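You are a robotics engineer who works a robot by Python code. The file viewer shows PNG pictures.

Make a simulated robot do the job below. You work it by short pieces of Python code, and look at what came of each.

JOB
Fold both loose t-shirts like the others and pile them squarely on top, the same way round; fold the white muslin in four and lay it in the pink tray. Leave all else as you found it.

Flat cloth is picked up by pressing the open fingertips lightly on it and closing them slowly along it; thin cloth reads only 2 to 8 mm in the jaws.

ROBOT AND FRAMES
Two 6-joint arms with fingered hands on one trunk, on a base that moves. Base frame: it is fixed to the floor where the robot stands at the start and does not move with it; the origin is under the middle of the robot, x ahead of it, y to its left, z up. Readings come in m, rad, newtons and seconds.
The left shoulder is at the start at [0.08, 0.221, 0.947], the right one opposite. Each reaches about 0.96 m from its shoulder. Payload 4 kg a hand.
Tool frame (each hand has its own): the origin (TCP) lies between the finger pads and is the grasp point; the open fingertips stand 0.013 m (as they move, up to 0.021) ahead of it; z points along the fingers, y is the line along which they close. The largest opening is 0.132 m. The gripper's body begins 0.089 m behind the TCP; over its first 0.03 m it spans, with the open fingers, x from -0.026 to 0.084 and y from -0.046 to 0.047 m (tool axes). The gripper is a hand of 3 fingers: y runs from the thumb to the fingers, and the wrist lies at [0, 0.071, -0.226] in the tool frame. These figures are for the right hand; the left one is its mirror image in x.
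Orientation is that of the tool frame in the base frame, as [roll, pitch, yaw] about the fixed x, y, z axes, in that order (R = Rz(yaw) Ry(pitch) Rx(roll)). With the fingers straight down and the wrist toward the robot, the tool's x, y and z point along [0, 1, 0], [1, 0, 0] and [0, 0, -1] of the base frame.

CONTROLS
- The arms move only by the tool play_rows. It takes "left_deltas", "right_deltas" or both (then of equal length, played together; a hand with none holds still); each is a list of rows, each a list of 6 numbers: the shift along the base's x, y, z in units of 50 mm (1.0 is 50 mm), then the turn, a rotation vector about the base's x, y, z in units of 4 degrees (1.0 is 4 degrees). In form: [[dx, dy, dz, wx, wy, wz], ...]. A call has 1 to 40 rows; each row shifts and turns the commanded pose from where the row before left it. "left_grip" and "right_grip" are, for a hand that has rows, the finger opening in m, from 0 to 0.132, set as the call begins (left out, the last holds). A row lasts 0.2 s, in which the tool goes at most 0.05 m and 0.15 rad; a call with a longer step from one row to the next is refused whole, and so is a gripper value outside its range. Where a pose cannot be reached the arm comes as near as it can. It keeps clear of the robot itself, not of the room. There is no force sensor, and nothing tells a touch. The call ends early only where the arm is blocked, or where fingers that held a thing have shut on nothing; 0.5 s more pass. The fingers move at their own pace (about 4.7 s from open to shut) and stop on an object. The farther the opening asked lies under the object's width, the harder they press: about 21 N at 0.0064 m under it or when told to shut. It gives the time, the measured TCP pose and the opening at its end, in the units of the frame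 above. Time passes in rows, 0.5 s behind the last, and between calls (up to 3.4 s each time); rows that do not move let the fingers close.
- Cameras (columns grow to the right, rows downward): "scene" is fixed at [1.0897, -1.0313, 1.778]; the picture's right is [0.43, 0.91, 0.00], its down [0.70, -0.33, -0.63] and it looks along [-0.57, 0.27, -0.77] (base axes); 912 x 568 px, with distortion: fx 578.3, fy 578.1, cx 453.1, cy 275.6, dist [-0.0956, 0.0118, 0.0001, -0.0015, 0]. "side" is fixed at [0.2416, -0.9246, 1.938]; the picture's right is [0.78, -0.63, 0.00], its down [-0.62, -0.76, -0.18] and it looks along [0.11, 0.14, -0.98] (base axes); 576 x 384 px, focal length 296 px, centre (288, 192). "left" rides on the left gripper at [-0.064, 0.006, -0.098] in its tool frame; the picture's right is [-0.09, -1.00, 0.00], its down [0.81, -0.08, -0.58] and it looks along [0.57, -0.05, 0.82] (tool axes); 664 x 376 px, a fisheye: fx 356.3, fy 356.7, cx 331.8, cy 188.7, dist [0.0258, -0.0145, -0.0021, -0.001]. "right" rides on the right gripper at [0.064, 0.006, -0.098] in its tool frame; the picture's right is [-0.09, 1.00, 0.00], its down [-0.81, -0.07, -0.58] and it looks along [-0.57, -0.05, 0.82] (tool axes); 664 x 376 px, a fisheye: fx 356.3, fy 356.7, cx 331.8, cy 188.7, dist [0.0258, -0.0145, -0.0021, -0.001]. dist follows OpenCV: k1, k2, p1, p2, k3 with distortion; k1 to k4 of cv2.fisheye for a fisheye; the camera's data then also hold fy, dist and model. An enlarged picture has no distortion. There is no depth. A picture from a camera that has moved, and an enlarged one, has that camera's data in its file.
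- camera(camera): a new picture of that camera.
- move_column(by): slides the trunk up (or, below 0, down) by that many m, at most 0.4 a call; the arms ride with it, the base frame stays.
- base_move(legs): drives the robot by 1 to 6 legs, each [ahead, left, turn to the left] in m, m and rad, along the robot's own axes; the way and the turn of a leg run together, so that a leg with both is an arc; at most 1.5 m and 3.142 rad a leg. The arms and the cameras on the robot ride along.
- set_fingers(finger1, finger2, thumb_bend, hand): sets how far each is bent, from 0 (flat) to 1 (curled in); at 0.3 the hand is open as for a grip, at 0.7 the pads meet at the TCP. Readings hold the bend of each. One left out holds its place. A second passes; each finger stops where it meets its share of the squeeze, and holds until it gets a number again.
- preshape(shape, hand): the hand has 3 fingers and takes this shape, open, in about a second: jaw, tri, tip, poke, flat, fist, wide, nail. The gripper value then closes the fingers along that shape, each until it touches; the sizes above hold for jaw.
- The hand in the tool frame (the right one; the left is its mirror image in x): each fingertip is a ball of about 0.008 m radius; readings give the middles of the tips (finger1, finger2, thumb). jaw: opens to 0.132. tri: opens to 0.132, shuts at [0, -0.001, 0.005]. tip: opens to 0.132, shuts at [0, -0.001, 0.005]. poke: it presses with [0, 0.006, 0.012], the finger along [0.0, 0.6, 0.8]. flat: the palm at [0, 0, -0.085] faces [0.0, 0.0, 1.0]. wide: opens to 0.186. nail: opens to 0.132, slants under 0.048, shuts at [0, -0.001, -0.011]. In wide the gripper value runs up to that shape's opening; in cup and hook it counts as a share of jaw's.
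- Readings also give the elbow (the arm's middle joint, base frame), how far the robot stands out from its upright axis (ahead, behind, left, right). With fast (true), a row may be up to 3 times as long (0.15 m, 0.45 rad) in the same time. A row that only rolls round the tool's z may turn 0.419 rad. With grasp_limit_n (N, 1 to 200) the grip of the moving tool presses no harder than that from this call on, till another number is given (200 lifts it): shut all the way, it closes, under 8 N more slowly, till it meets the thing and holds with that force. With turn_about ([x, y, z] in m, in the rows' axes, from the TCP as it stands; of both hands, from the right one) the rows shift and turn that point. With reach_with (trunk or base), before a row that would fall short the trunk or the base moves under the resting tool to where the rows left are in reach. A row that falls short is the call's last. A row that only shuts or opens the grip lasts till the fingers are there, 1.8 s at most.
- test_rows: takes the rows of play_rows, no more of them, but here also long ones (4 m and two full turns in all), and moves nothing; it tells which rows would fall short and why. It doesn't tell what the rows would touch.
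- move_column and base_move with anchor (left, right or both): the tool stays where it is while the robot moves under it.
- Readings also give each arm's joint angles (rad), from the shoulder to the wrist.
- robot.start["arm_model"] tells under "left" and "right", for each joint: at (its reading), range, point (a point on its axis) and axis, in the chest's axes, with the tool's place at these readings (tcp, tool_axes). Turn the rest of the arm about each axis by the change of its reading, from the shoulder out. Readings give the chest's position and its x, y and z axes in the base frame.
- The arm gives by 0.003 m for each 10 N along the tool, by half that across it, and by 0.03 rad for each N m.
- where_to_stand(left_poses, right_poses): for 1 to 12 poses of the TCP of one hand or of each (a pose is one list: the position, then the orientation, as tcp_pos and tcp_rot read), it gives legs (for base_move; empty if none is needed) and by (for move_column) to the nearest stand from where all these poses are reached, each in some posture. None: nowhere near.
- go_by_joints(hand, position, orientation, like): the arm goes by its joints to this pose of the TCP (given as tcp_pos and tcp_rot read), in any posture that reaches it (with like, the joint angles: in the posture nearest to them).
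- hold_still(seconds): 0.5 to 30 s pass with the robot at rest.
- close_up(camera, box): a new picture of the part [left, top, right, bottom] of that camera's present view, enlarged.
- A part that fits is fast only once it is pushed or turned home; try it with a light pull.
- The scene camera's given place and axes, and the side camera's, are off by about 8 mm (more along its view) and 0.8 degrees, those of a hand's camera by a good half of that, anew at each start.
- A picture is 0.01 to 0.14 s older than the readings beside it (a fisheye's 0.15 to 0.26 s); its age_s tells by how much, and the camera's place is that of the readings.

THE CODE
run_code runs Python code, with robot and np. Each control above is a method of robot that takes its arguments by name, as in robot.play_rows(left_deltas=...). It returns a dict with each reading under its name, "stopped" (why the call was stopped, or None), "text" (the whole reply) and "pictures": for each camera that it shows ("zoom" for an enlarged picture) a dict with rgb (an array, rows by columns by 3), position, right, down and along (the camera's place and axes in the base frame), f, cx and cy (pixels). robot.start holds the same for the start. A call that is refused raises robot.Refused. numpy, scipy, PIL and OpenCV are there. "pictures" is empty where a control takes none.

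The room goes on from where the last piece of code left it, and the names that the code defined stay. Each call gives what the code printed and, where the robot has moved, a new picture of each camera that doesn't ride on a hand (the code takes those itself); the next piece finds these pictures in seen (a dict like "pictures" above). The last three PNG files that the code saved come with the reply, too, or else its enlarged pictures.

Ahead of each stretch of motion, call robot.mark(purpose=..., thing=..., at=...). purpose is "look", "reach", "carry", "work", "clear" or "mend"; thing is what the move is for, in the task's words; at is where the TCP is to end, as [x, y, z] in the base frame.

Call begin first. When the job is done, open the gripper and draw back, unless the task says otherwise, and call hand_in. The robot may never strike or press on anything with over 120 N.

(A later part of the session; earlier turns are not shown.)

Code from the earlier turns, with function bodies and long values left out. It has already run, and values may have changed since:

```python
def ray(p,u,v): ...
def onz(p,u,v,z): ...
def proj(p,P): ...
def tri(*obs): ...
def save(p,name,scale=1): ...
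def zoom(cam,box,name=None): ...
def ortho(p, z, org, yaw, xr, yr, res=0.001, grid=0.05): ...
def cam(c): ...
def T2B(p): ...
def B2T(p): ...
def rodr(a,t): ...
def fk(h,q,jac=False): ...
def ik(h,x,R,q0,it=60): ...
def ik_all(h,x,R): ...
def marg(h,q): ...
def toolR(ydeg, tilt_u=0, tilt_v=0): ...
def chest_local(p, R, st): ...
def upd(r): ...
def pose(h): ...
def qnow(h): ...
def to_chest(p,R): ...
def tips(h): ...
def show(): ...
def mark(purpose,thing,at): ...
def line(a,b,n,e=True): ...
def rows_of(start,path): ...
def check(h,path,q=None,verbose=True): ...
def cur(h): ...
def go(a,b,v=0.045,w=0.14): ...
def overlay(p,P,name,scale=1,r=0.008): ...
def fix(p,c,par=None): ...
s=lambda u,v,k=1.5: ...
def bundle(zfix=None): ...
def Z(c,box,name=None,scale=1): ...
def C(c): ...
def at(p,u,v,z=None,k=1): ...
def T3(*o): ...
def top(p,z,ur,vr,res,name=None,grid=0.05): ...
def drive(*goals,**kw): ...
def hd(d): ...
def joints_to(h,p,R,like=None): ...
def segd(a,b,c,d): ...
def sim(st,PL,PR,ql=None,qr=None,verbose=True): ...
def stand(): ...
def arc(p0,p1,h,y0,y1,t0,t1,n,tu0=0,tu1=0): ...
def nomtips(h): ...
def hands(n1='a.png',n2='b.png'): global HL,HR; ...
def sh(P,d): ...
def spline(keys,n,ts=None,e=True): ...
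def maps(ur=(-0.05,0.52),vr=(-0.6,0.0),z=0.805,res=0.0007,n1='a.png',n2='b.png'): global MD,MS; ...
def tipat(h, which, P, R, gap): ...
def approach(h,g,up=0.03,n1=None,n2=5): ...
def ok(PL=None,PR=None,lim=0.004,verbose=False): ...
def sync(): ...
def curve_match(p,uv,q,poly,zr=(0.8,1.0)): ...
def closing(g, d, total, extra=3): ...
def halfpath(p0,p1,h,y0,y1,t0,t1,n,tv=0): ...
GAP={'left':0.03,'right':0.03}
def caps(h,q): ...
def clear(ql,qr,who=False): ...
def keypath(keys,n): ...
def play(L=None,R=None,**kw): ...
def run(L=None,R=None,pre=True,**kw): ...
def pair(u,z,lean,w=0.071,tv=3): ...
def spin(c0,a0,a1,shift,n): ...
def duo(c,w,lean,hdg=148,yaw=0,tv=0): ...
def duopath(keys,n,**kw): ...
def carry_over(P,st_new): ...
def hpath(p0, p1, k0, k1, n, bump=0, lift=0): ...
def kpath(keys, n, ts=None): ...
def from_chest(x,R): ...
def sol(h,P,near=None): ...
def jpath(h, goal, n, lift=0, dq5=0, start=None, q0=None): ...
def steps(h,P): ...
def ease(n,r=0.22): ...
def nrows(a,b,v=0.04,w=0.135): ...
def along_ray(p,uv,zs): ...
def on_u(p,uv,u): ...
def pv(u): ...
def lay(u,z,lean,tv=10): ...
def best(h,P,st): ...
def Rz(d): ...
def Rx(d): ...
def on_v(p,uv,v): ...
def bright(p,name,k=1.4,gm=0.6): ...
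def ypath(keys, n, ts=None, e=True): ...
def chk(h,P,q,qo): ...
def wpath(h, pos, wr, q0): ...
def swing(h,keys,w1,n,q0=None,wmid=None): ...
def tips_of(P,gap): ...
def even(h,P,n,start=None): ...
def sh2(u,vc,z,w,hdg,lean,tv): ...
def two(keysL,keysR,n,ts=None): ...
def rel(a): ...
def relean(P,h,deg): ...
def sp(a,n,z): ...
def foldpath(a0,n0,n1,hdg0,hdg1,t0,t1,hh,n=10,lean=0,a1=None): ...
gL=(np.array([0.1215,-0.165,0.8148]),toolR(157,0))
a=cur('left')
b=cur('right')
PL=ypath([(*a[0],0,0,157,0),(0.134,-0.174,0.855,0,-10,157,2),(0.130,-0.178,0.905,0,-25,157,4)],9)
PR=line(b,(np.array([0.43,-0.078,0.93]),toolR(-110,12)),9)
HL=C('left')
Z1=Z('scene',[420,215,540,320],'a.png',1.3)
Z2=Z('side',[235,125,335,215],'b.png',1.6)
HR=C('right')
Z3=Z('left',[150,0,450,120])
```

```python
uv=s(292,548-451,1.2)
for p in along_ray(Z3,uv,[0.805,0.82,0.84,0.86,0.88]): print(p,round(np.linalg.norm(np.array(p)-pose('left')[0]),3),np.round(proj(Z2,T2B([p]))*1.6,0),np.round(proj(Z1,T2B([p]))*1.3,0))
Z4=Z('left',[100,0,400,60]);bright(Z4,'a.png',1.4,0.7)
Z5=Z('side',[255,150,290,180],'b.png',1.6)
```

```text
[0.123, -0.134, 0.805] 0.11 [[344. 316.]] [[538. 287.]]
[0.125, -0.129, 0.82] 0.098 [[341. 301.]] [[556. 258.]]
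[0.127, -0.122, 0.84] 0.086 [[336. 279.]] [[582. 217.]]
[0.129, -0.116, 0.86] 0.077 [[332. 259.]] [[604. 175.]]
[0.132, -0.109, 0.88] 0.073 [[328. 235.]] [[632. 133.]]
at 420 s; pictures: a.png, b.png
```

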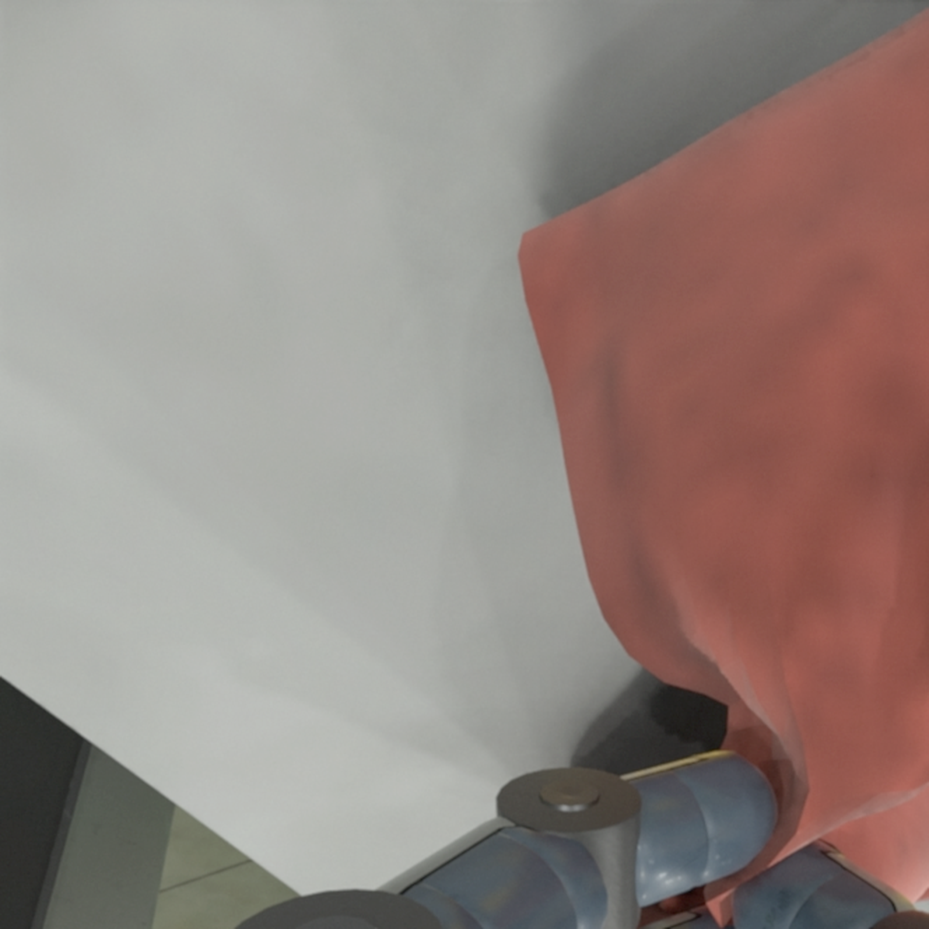

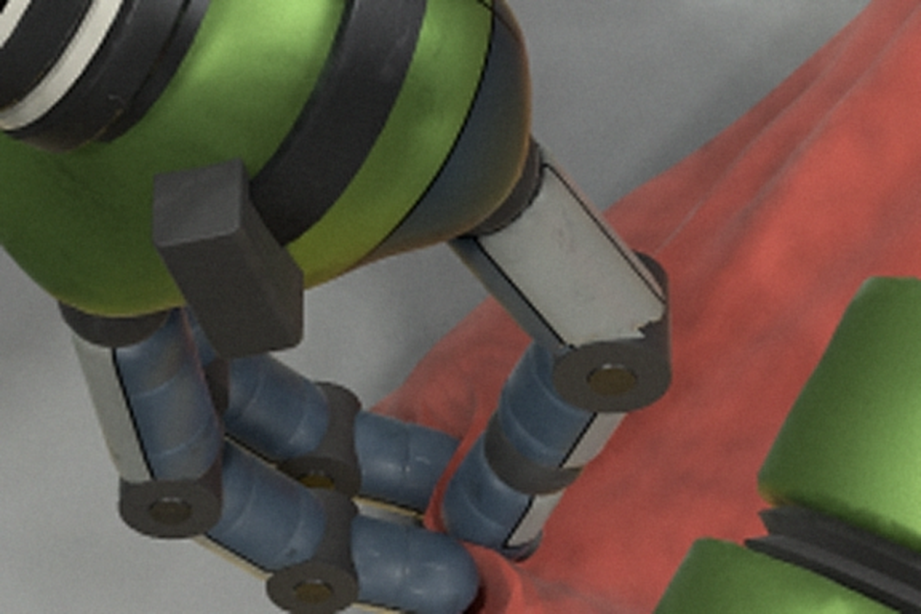

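```python
a=cur('left');b=cur('right')
PL=ypath([(*a[0],0,-25,157,4),(0.122,-0.205,0.878,0,-25,157,4),(0.115,-0.212,0.845,0,-20,157,4),(0.108,-0.185,0.828,0,-10,157,6),(0.102,-0.145,0.823,0,0,157,8)],16)
PR=line(b,(np.array([0.425,-0.075,0.895]),toolR(-110,12)),16)
run(L=PL,R=PR)
maps(ur=(-0.03,0.56),vr=(-0.56,0.04),z=0.805,res=0.0006);HL=C('left');save(HL,'c.png',1.3)
```

```text
t 423.9 stopped None base [-0.307 -0.341] 24.6 chest z 1.4004
  left [ 0.1015 -0.1454  0.8237] y [-0.91  0.39 -0.13] z [ 0.14 -0.   -0.99] gap 0.0 q [-0.46 -0.14  1.86  0.29 -0.94  2.67] tipz [0.8185 0.8181 0.8216]
  right [ 0.424  -0.0745  0.8946] y [-0.33 -0.94 -0.07] z [ 0.21  0.   -0.98] gap 0.0 q [-0.21  0.71  0.89  0.35 -0.87  2.36] tipz [0.8904 0.8869 0.8912]
at 424 s; pictures: scene, side, a.png, b.png, c.png
```

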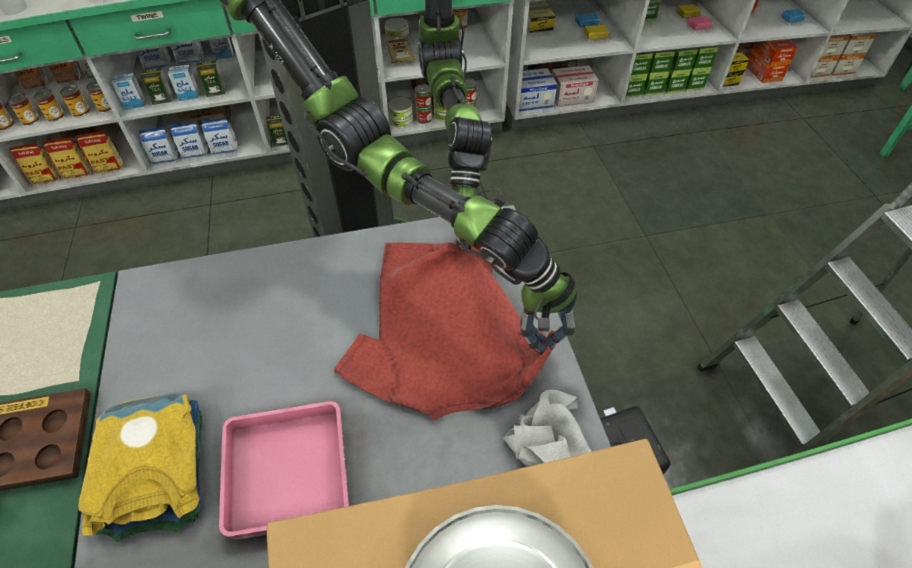

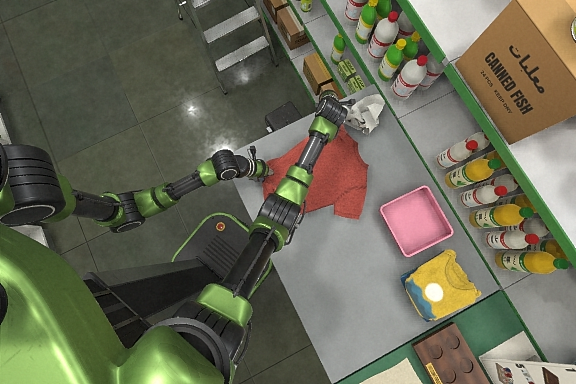

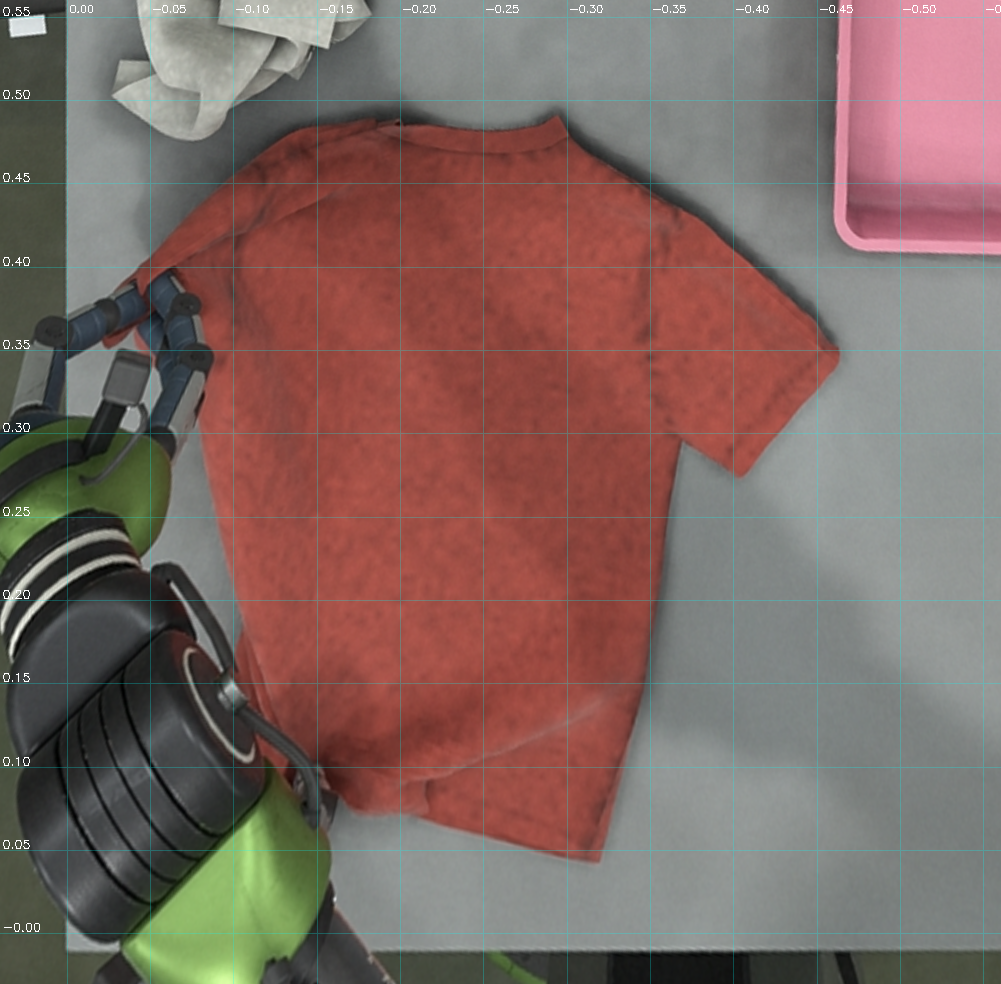

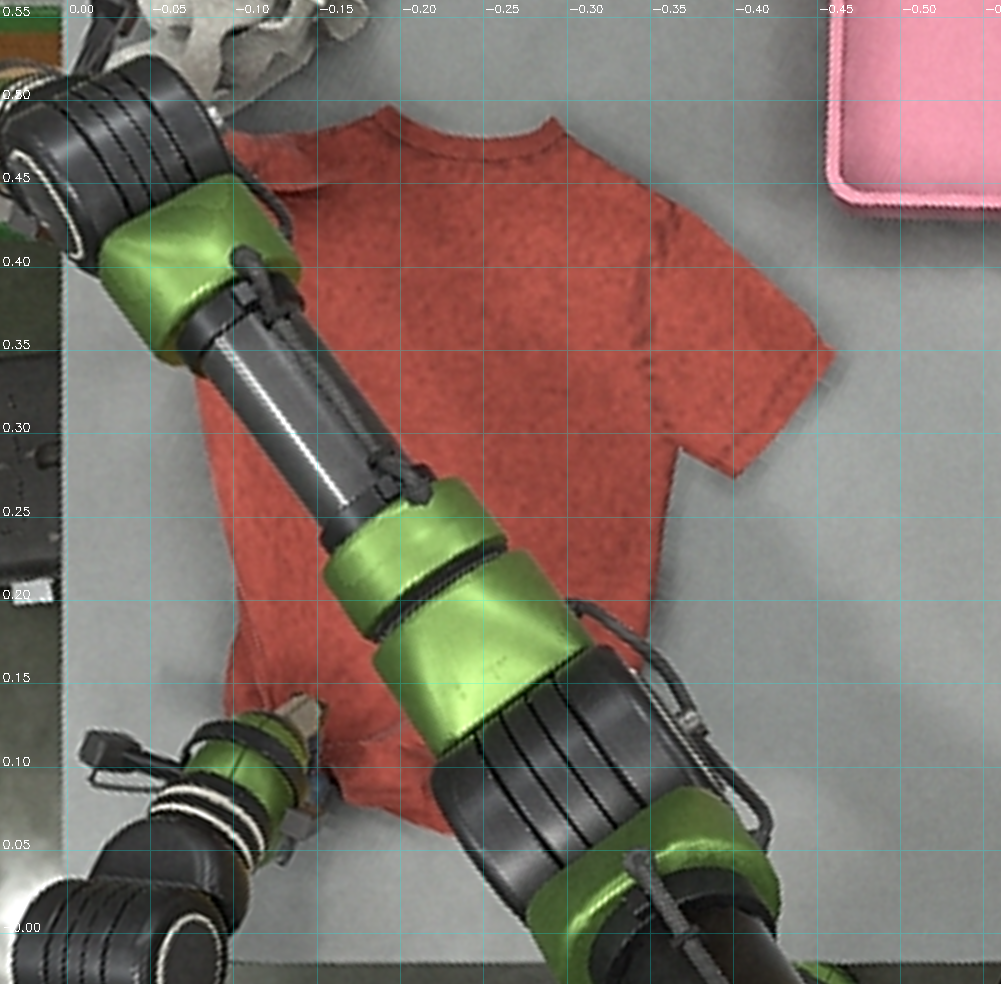

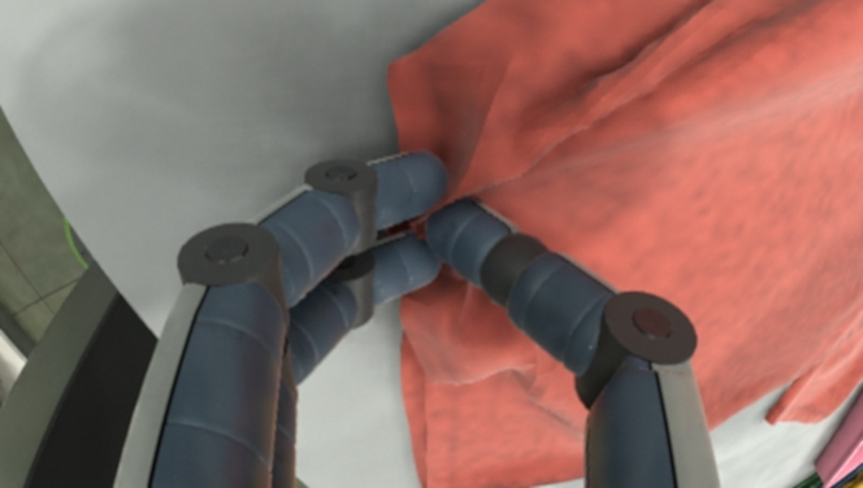

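```python
a=cur('left');b=cur('right')
PL=ypath([(*a[0],0,0,157,8),(0.112,-0.155,0.885,0,-12,156,6),(0.125,-0.175,0.958,0,-22,155,6)],10)
PR=line(b,(np.array([0.435,-0.095,0.955]),toolR(-110,12)),10)
print(ok(PL,PR,verbose=True))
mark('mend','red t-shirt',PL[-1][0])
run(L=PL,R=PR)
Z1=Z('scene',[340,180,600,440],'a.png',1.3);Z2=Z('side',[235,125,335,215],'b.png',1.6);Z3=Z('left',[150,0,550,140]);bright(Z3,'c.png',1.3,0.8)
```

```text
left [-0.45 -0.13  1.86  0.31 -1.29  2.66] [-0.31  0.02  2.03  0.66 -0.96  2.8 ]
right [-0.21  0.7   0.88  0.34 -1.05  2.36] [-0.17  0.72  1.07  0.35 -0.87  2.39]
clear 0.095
True
t 426.9 stopped None base [-0.307 -0.341] 24.6 chest z 1.4004
  left [ 0.1247 -0.1756  0.9587] y [-0.9   0.35 -0.25] z [ 0.11 -0.37 -0.92] gap 0.0 q [-0.32  0.01  2.04  0.66 -1.29  2.8 ] tipz [0.949  0.9573 0.9577]
  right [ 0.4342 -0.0946  0.9552] y [-0.33 -0.94 -0.07] z [ 0.21  0.   -0.98] gap 0.0 q [-0.18  0.7   1.09  0.33 -1.06  2.4 ] tipz [0.951  0.9475 0.9518]
at 429 s; pictures: scene, side, a.png, b.png, c.png
```

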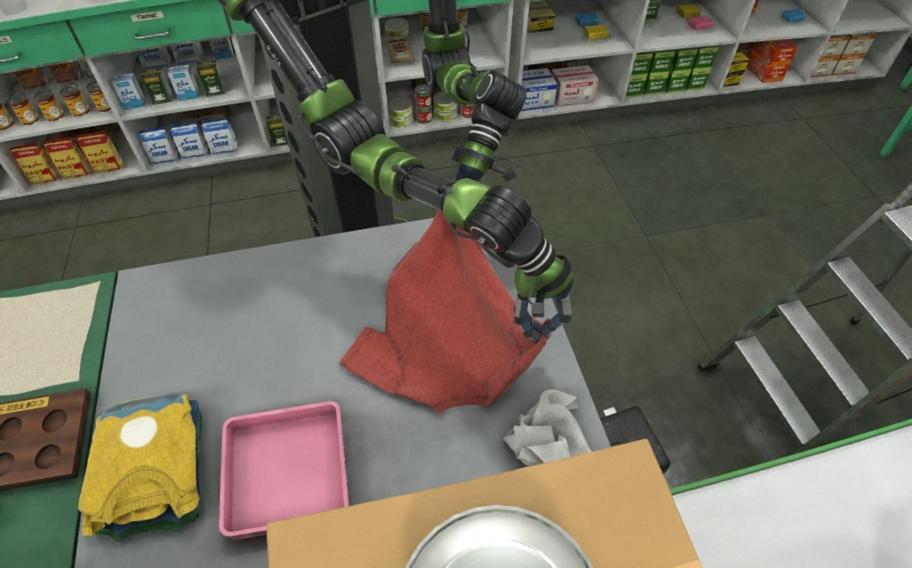

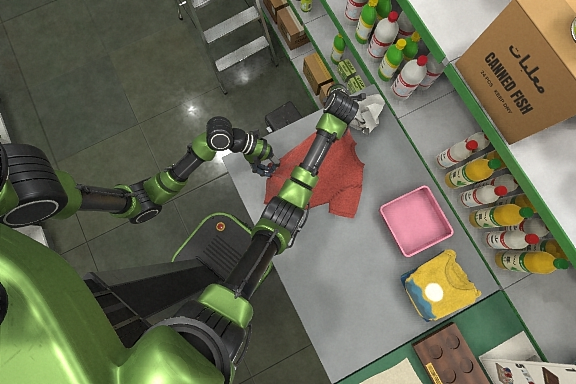

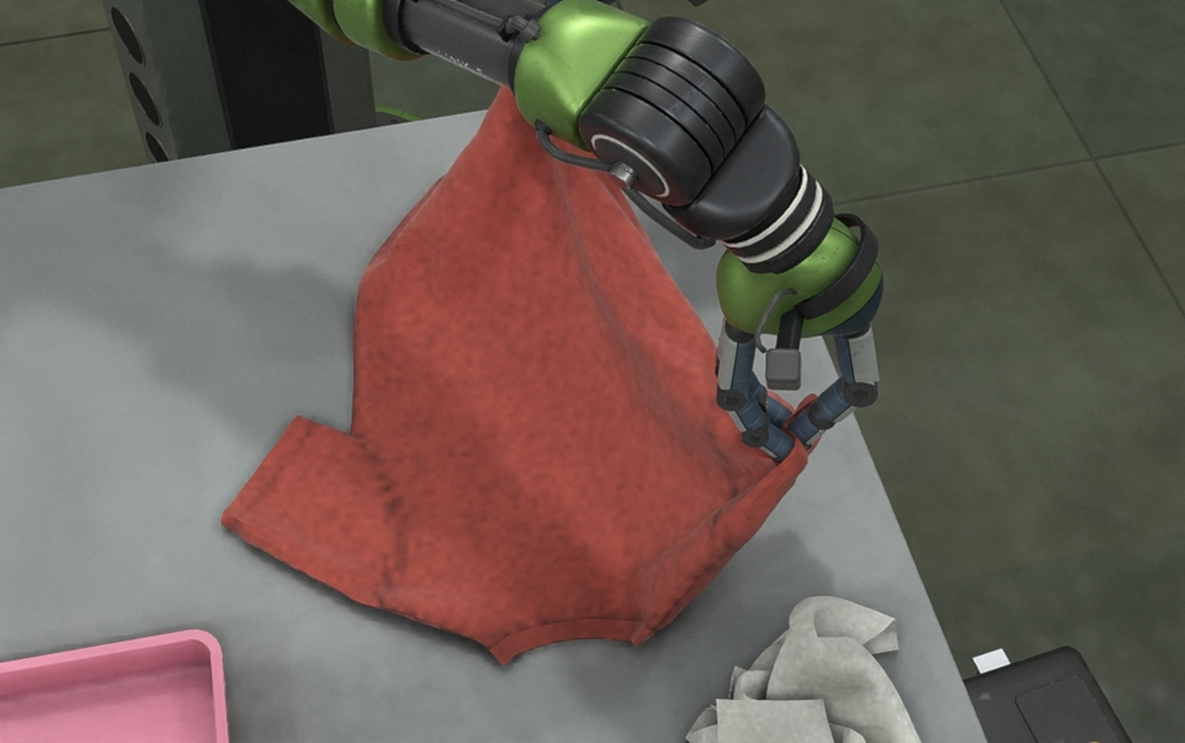

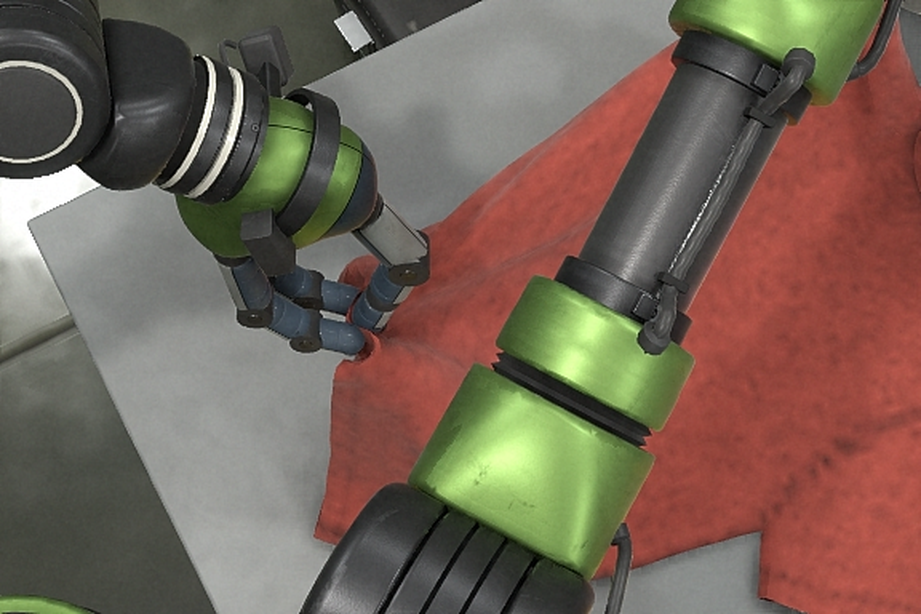

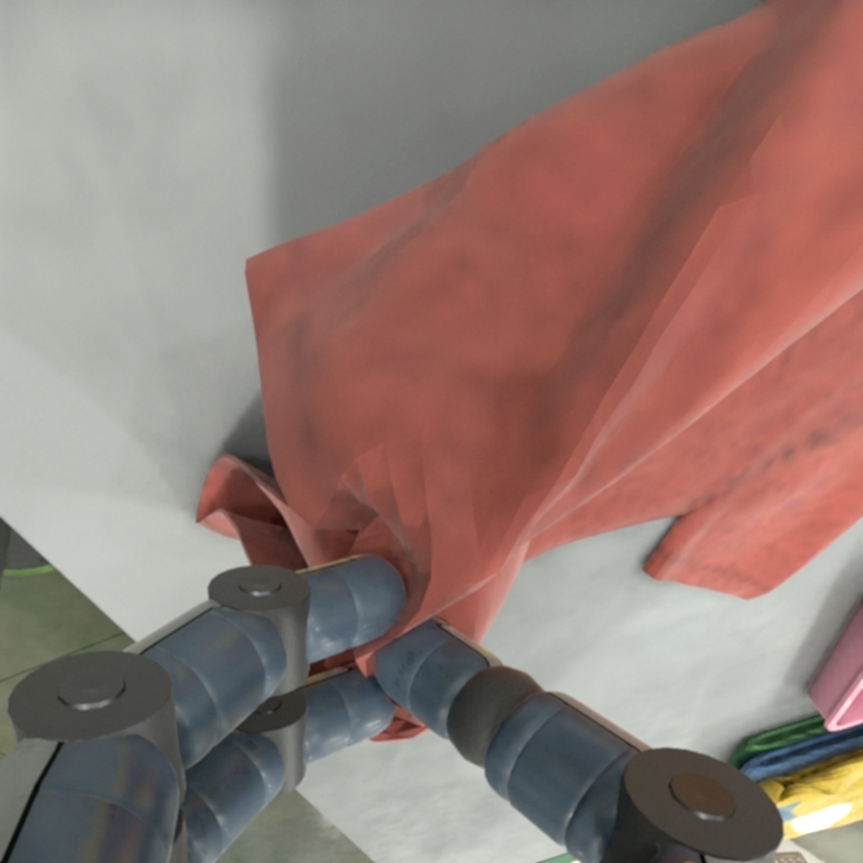

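```python
uv=s(247,260,1.3)
for p in along_ray(Z3,uv,[0.805,0.82,0.84,0.86,0.88,0.90]): print(p,round(np.linalg.norm(np.array(p)-pose('left')[0]),3),np.round(proj(Z2,T2B([p]))*1.6,0),np.round(proj(Z1,T2B([p]))*1.3,0))
print(at(Z3,200,518,0.805,1.3),at(Z3,225,455,0.805,1.3),at(Z2,315,537,0.805,1.6))
Z4=Z('left',[215,20,375,180]);bright(Z4,'a.png',1.5,0.7)
Z5=Z('side',[252,145,292,175],'b.png',1.6)
```

```text
[0.119, -0.158, 0.805] 0.155 [[356. 355.]] [[567. 217.]]
[0.12, -0.153, 0.82] 0.141 [[352. 341.]] [[574. 204.]]
[0.121, -0.146, 0.84] 0.122 [[345. 321.]] [[583. 187.]]
[0.123, -0.139, 0.86] 0.105 [[340. 299.]] [[593. 170.]]
[0.124, -0.132, 0.88] 0.09 [[333. 278.]] [[603. 151.]]
[0.125, -0.125, 0.9] 0.077 [[326. 256.]] [[613. 132.]]
[ 0.0567 -0.2378  0.805 ] [ 0.0804 -0.2156  0.805 ] [ 0.0513 -0.2418  0.805 ]
at 429 s; pictures: a.png, b.png
```

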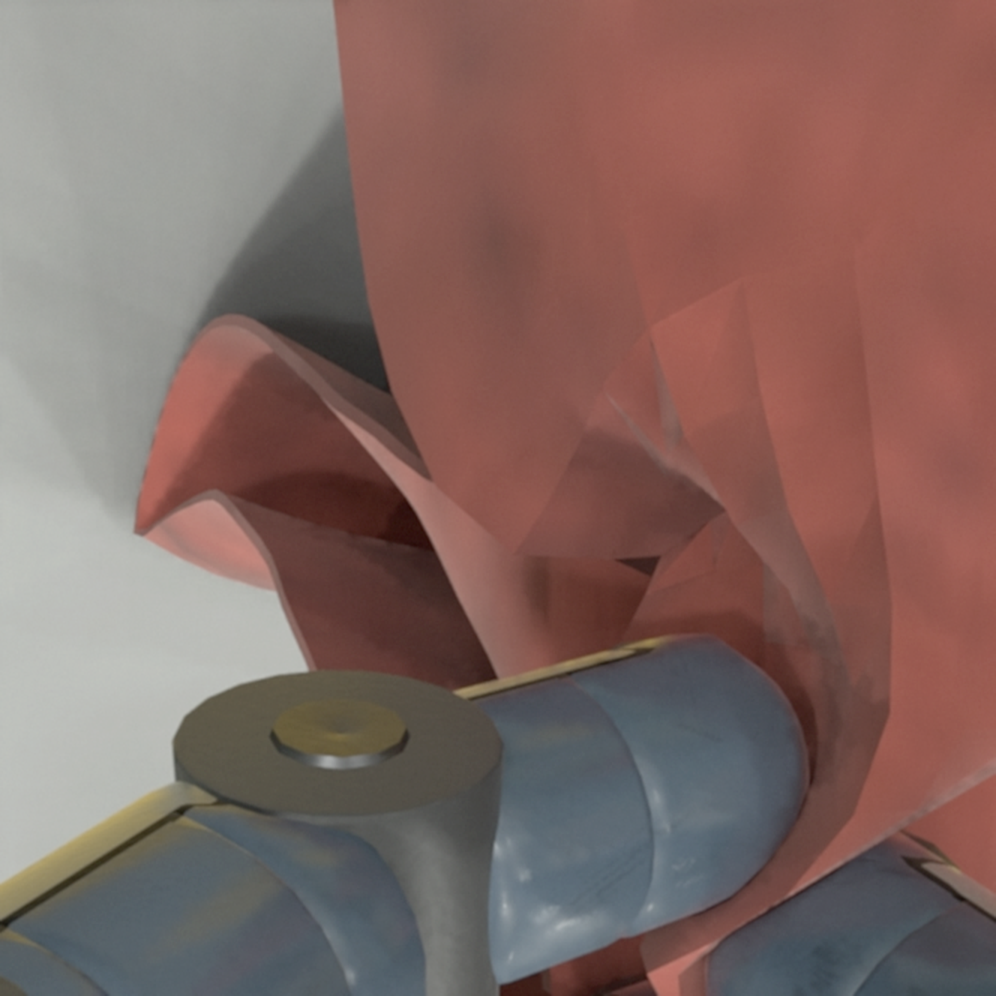

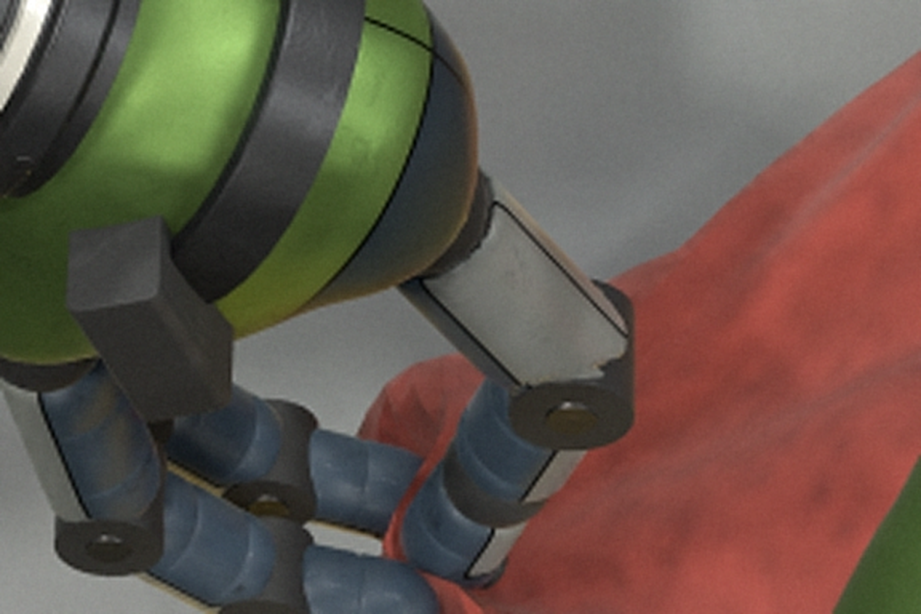

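```python
a=cur('left');b=cur('right')
e=(np.array([0.405,-0.035,0.838]),toolR(-112,10,-12))
PR=spline([b,(np.array([0.42,-0.055,0.90]),toolR(-111,11,-5)),e],9)
PL=line(a,(np.array([0.115,-0.115,0.938]),Rx(-22)@toolR(155,6)),9)
print(ok(PL,PR,verbose=True))
mark('mend','red t-shirt',e[0])
run(L=PL,R=PR,quiet=True)
GAP['right']=0.034
PR=[e,sh(e,(0,0.002,0.001)),sh(e,(0,0.005,0.002)),sh(e,(0,0.008,0.004))];a=PR[-1]
PR+=spline([a,sh(a,(0,0.002,0.03)),(np.array([0.39,-0.07,0.93]),toolR(-112,10,0))],6)
run(R=PR,rg=0.034)
maps(ur=(-0.03,0.56),vr=(-0.56,0.04),z=0.805,res=0.0006);Z3=Z('left',[150,0,550,140]);bright(Z3,'c.png',1.3,0.8)
```

```text
left [-0.31  0.01  1.98  0.66 -1.34  2.64] [-0.15  0.02  2.03  0.77 -1.29  2.79]
BAD right 6 9 0.0081 [-0.31  0.91  0.43  0.13 -0.7   2.54] [ 0.41  -0.04   0.858]
right [-0.29  0.71  0.43  0.18 -1.04  2.4 ] [-0.18  0.93  1.04  0.32 -0.71  2.49]
clear 0.087
False
BAD right 6 9 0.0081 [-0.31  0.91  0.43  0.13 -0.7   2.54] [ 0.41  -0.04   0.858]
Traceback (most recent call last):
  File "code145", line 7, in <module>
    run(L=PL,R=PR,quiet=True)
    ~~~^^^^^^^^^^^^^^^^^^^^^^
  File "code57", line 11, in run
    assert ok(L,R),'path not fit'
           ~~^^^^^
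AssertionError: path not fit
at 429 s; pictures: none, as the robot has not moved
```

```python
a=cur('left');b=cur('right')
e=(np.array([0.402,-0.038,0.838]),toolR(-112,16,6))
PR=spline([b,(np.array([0.42,-0.058,0.90]),toolR(-111,14,3)),e],9)
PL=line(a,(np.array([0.115,-0.115,0.938]),Rx(-22)@toolR(155,6)),9)
print(ok(PL,PR,verbose=True))
run(L=PL,R=PR,quiet=True)
GAP['right']=0.034
PR=[e,sh(e,(0,0.002,0.001)),sh(e,(0,0.005,0.002)),sh(e,(0,0.008,0.004))];a=PR[-1]
PR+=spline([a,sh(a,(0,0.002,0.03)),(np.array([0.39,-0.07,0.93]),toolR(-112,12,3))],6)
run(R=PR,rg=0.034)
maps(ur=(-0.03,0.56),vr=(-0.56,0.04),z=0.805,res=0.0006);Z3=Z('left',[150,0,550,140]);bright(Z3,'c.png',1.3,0.8)
```

```text
left [-0.31  0.01  1.98  0.66 -1.34  2.64] [-0.15  0.02  2.03  0.77 -1.29  2.79]
right [-0.27  0.68  0.72  0.34 -1.03  2.29] [-0.18  0.7   1.06  0.46 -0.55  2.39]
clear 0.084
True
t 434.8 stopped None base [-0.307 -0.341] 24.6 chest z 1.4004
  left [ 0.1146 -0.1149  0.9388] y [-0.9   0.35 -0.25] z [ 0.11 -0.37 -0.92] gap 0.0 q [-0.15  0.    1.99  0.77 -1.34  2.64] tipz [0.9291 0.9374 0.9378]
  right [ 0.3887 -0.07    0.9293] y [-0.36 -0.92 -0.13] z [ 0.21  0.06 -0.98] gap 0.036 q [-0.24  0.58  1.19  0.31 -0.98  2.49] tipz [0.923  0.9193 0.9288]
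at 435 s; pictures: scene, side, a.png, b.png, c.png
```

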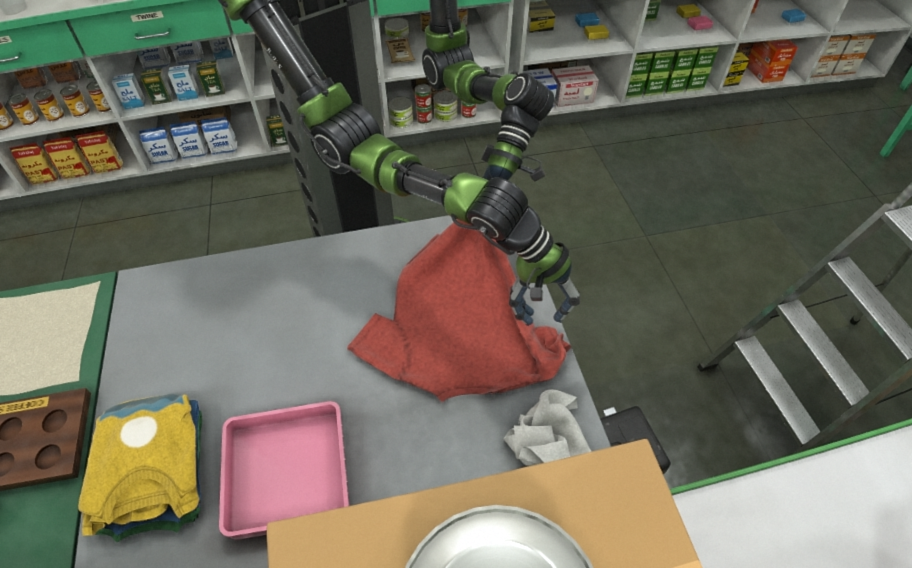

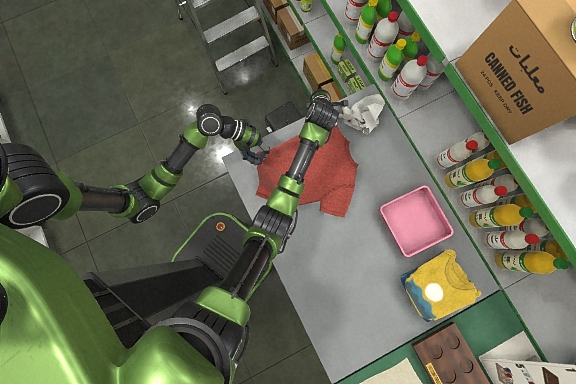

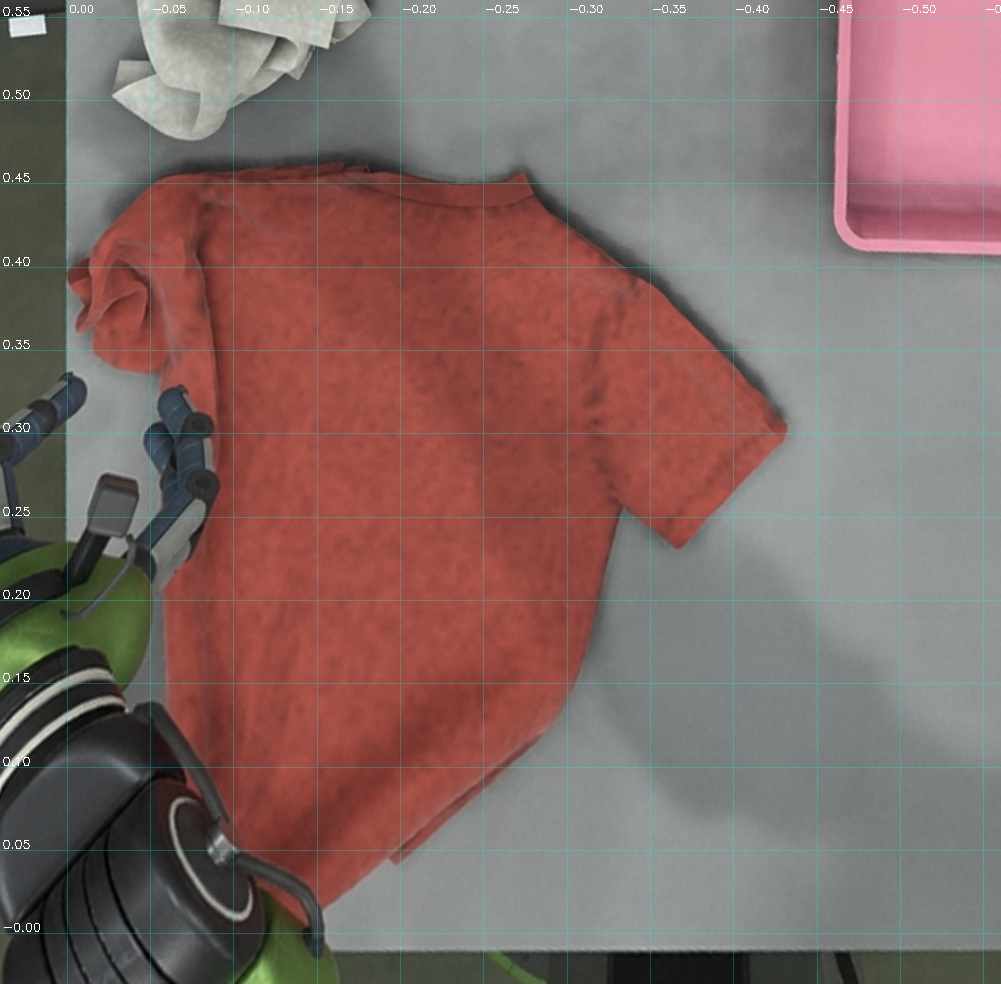

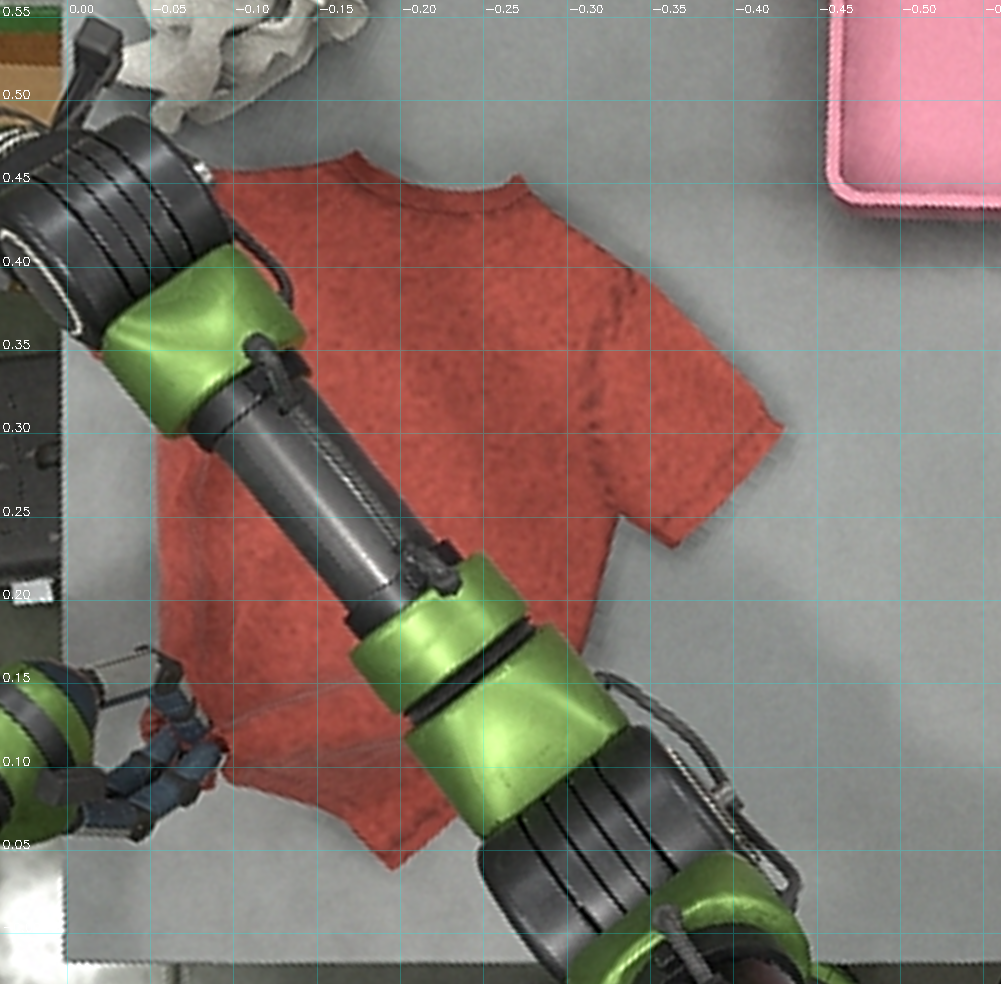

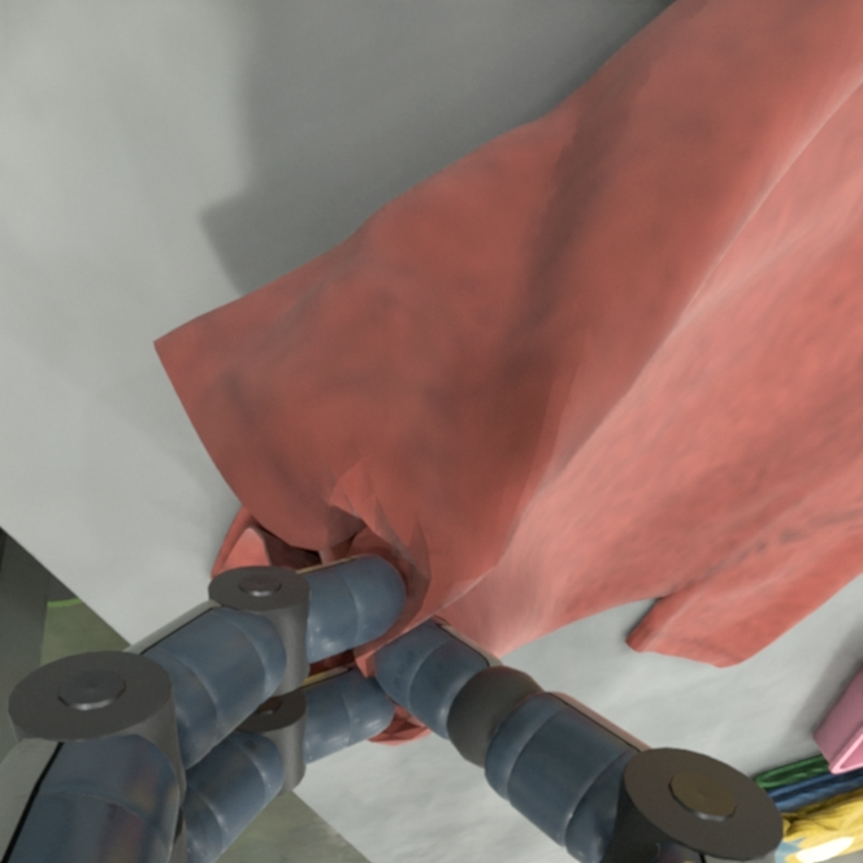

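```python
gR=(np.array([0.064,-0.2005,0.815]),toolR(-110,0,4))
q=sol('right',gR);print(np.round(q,2),clear(qnow('left'),q,True))
a=cur('right');hv=(np.array([0.058,-0.212,0.865]),toolR(-110,0,8))
PR=even('right',spline([a,(np.array([0.22,-0.25,0.955]),toolR(-110,6,10)),(np.array([0.085,-0.245,0.915]),toolR(-110,2,10)),hv],40,e=False),15)
print(steps('right',PR),ok(None,PR,verbose=True))
```

```text
[-0.47 -0.24  1.95  0.29 -0.99  2.76] (np.float64(0.04176068992757263), 4, 3)
right [-0.42 -0.33  1.22  0.32 -1.37  2.46] [-0.03  0.57  2.27  0.56 -1.    2.74]
clear 0.042
(np.float64(0.038), np.float64(0.028)) True
at 435 s; pictures: none, as the robot has not moved
```

```python
mark('mend','red t-shirt',gR[0]);GAP['right']=0.03
run(R=PR,rg=0.03)
HR=C('right');overlay(HR,T2B(tips_of(gR,0.03)-[0,0,0.004]),'a.png',1.5);Z1=Z('scene',[380,190,500,290]);overlay(Z1,T2B(tips_of(gR,0.03)-[0,0,0.004]),'b.png',1.2)
```

```text
t 438.3 stopped None base [-0.307 -0.341] 24.6 chest z 1.4004
  left [ 0.1148 -0.1151  0.9389] y [-0.9   0.35 -0.25] z [ 0.11 -0.37 -0.92] gap 0.0 q [-0.15  0.    1.99  0.77 -1.34  2.64] tipz [0.9292 0.9375 0.9379]
  right [ 0.0565 -0.2119  0.8659] y [-0.35 -0.93 -0.13] z [ 0.    0.14 -0.99] gap 0.0287 q [-0.43 -0.3   2.13  0.34 -1.06  2.76] tipz [0.8563 0.8584 0.8652]
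[[552.4, 166.0], [548.2, 93.0], [400.1, 143.0]]
[[470.5, 318.2], [459.3, 372.6], [604.2, 350.6]]
at 438 s; pictures: scene, side, a.png, b.png
```

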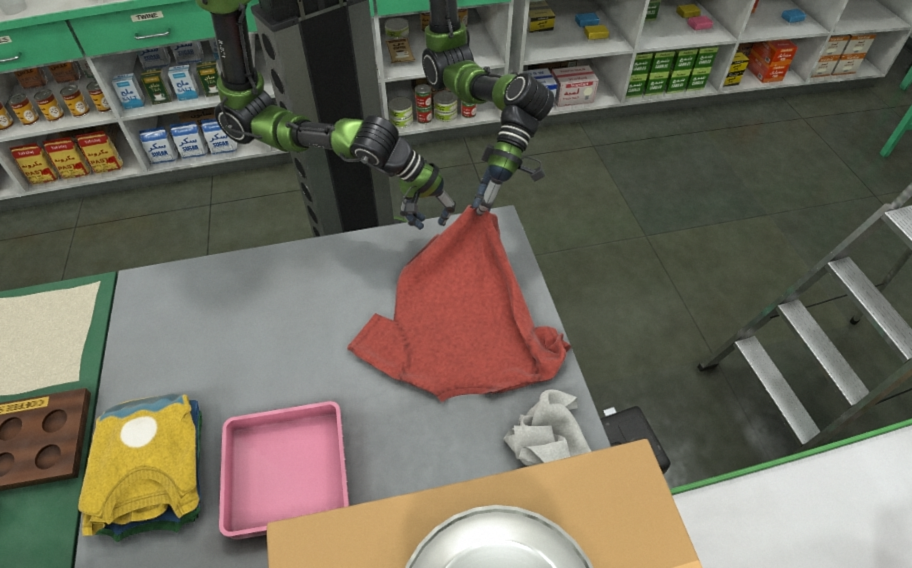

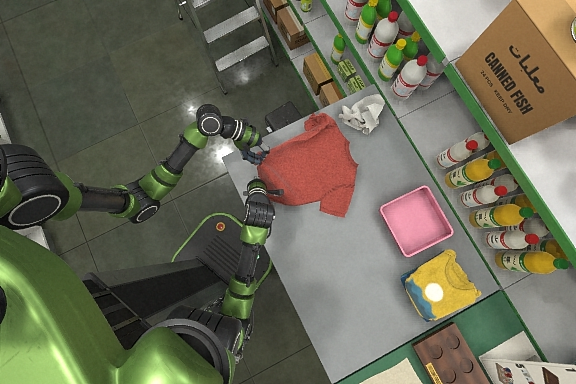

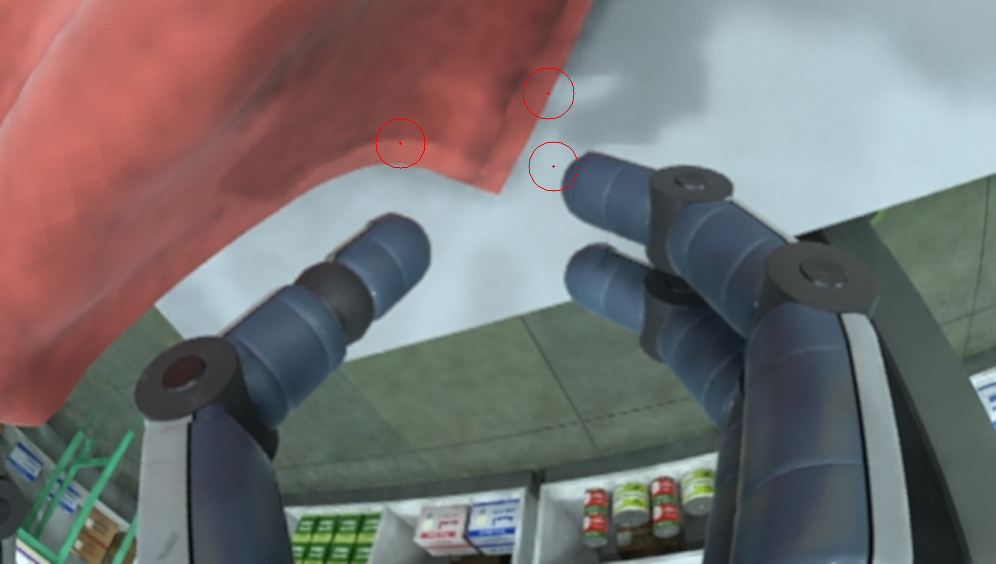

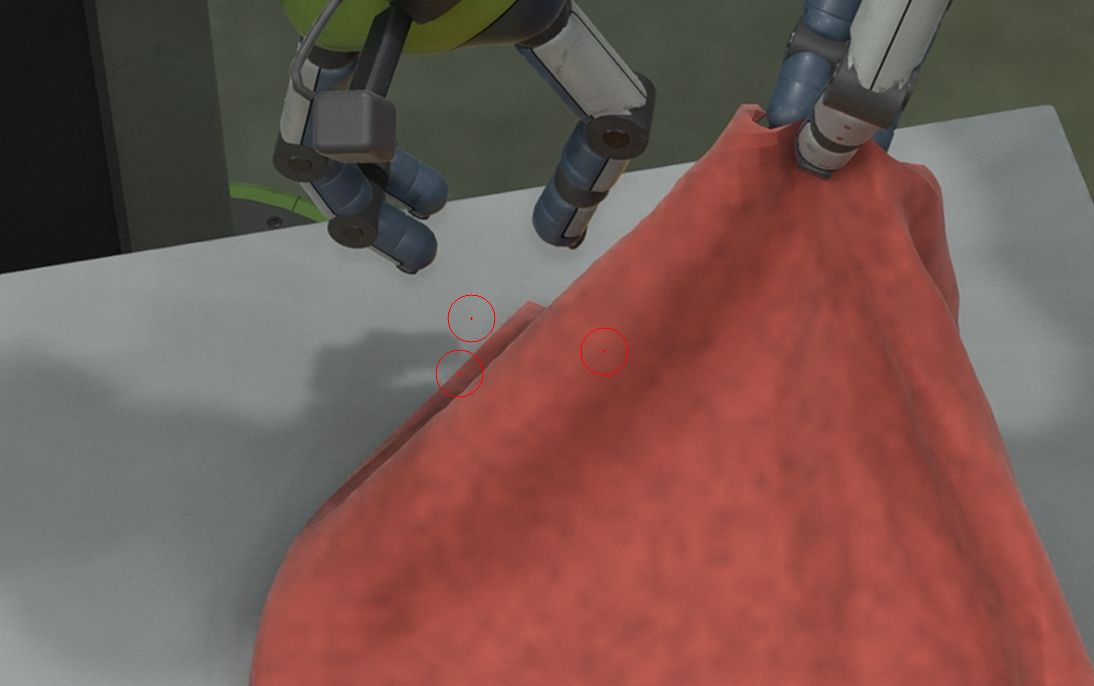

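```python
gR=(np.array([0.0705,-0.199,0.815]),toolR(-110,0,3))
a=cur('left');l2=sh(a,(-0.003,-0.004,-0.012))
PR=spline([cur('right'),sh(gR,(-0.002,-0.004,0.02)),gR],7)
run(L=line(a,l2,7),R=PR,quiet=True)
run(R=closing(gR,hd(70),0.012),rg=0.0,pre=False);GAP['right']=0
hands()
```

```text
clear 0.018
t 442.1 stopped None base [-0.307 -0.341] 24.6 chest z 1.4004
  left [ 0.1119 -0.1191  0.9267] y [-0.9   0.35 -0.25] z [ 0.11 -0.37 -0.92] gap 0.0 q [-0.16 -0.02  1.97  0.77 -1.31  2.62] tipz [0.917  0.9254 0.9257]
  right [ 0.0731 -0.1863  0.8171] y [-0.34 -0.94 -0.05] z [ 0.    0.05 -1.  ] gap 0.0 q [-0.48 -0.19  1.91  0.26 -1.02  2.79] tipz [0.8104 0.8109 0.8129]
at 442 s; pictures: scene, side, a.png, b.png
```

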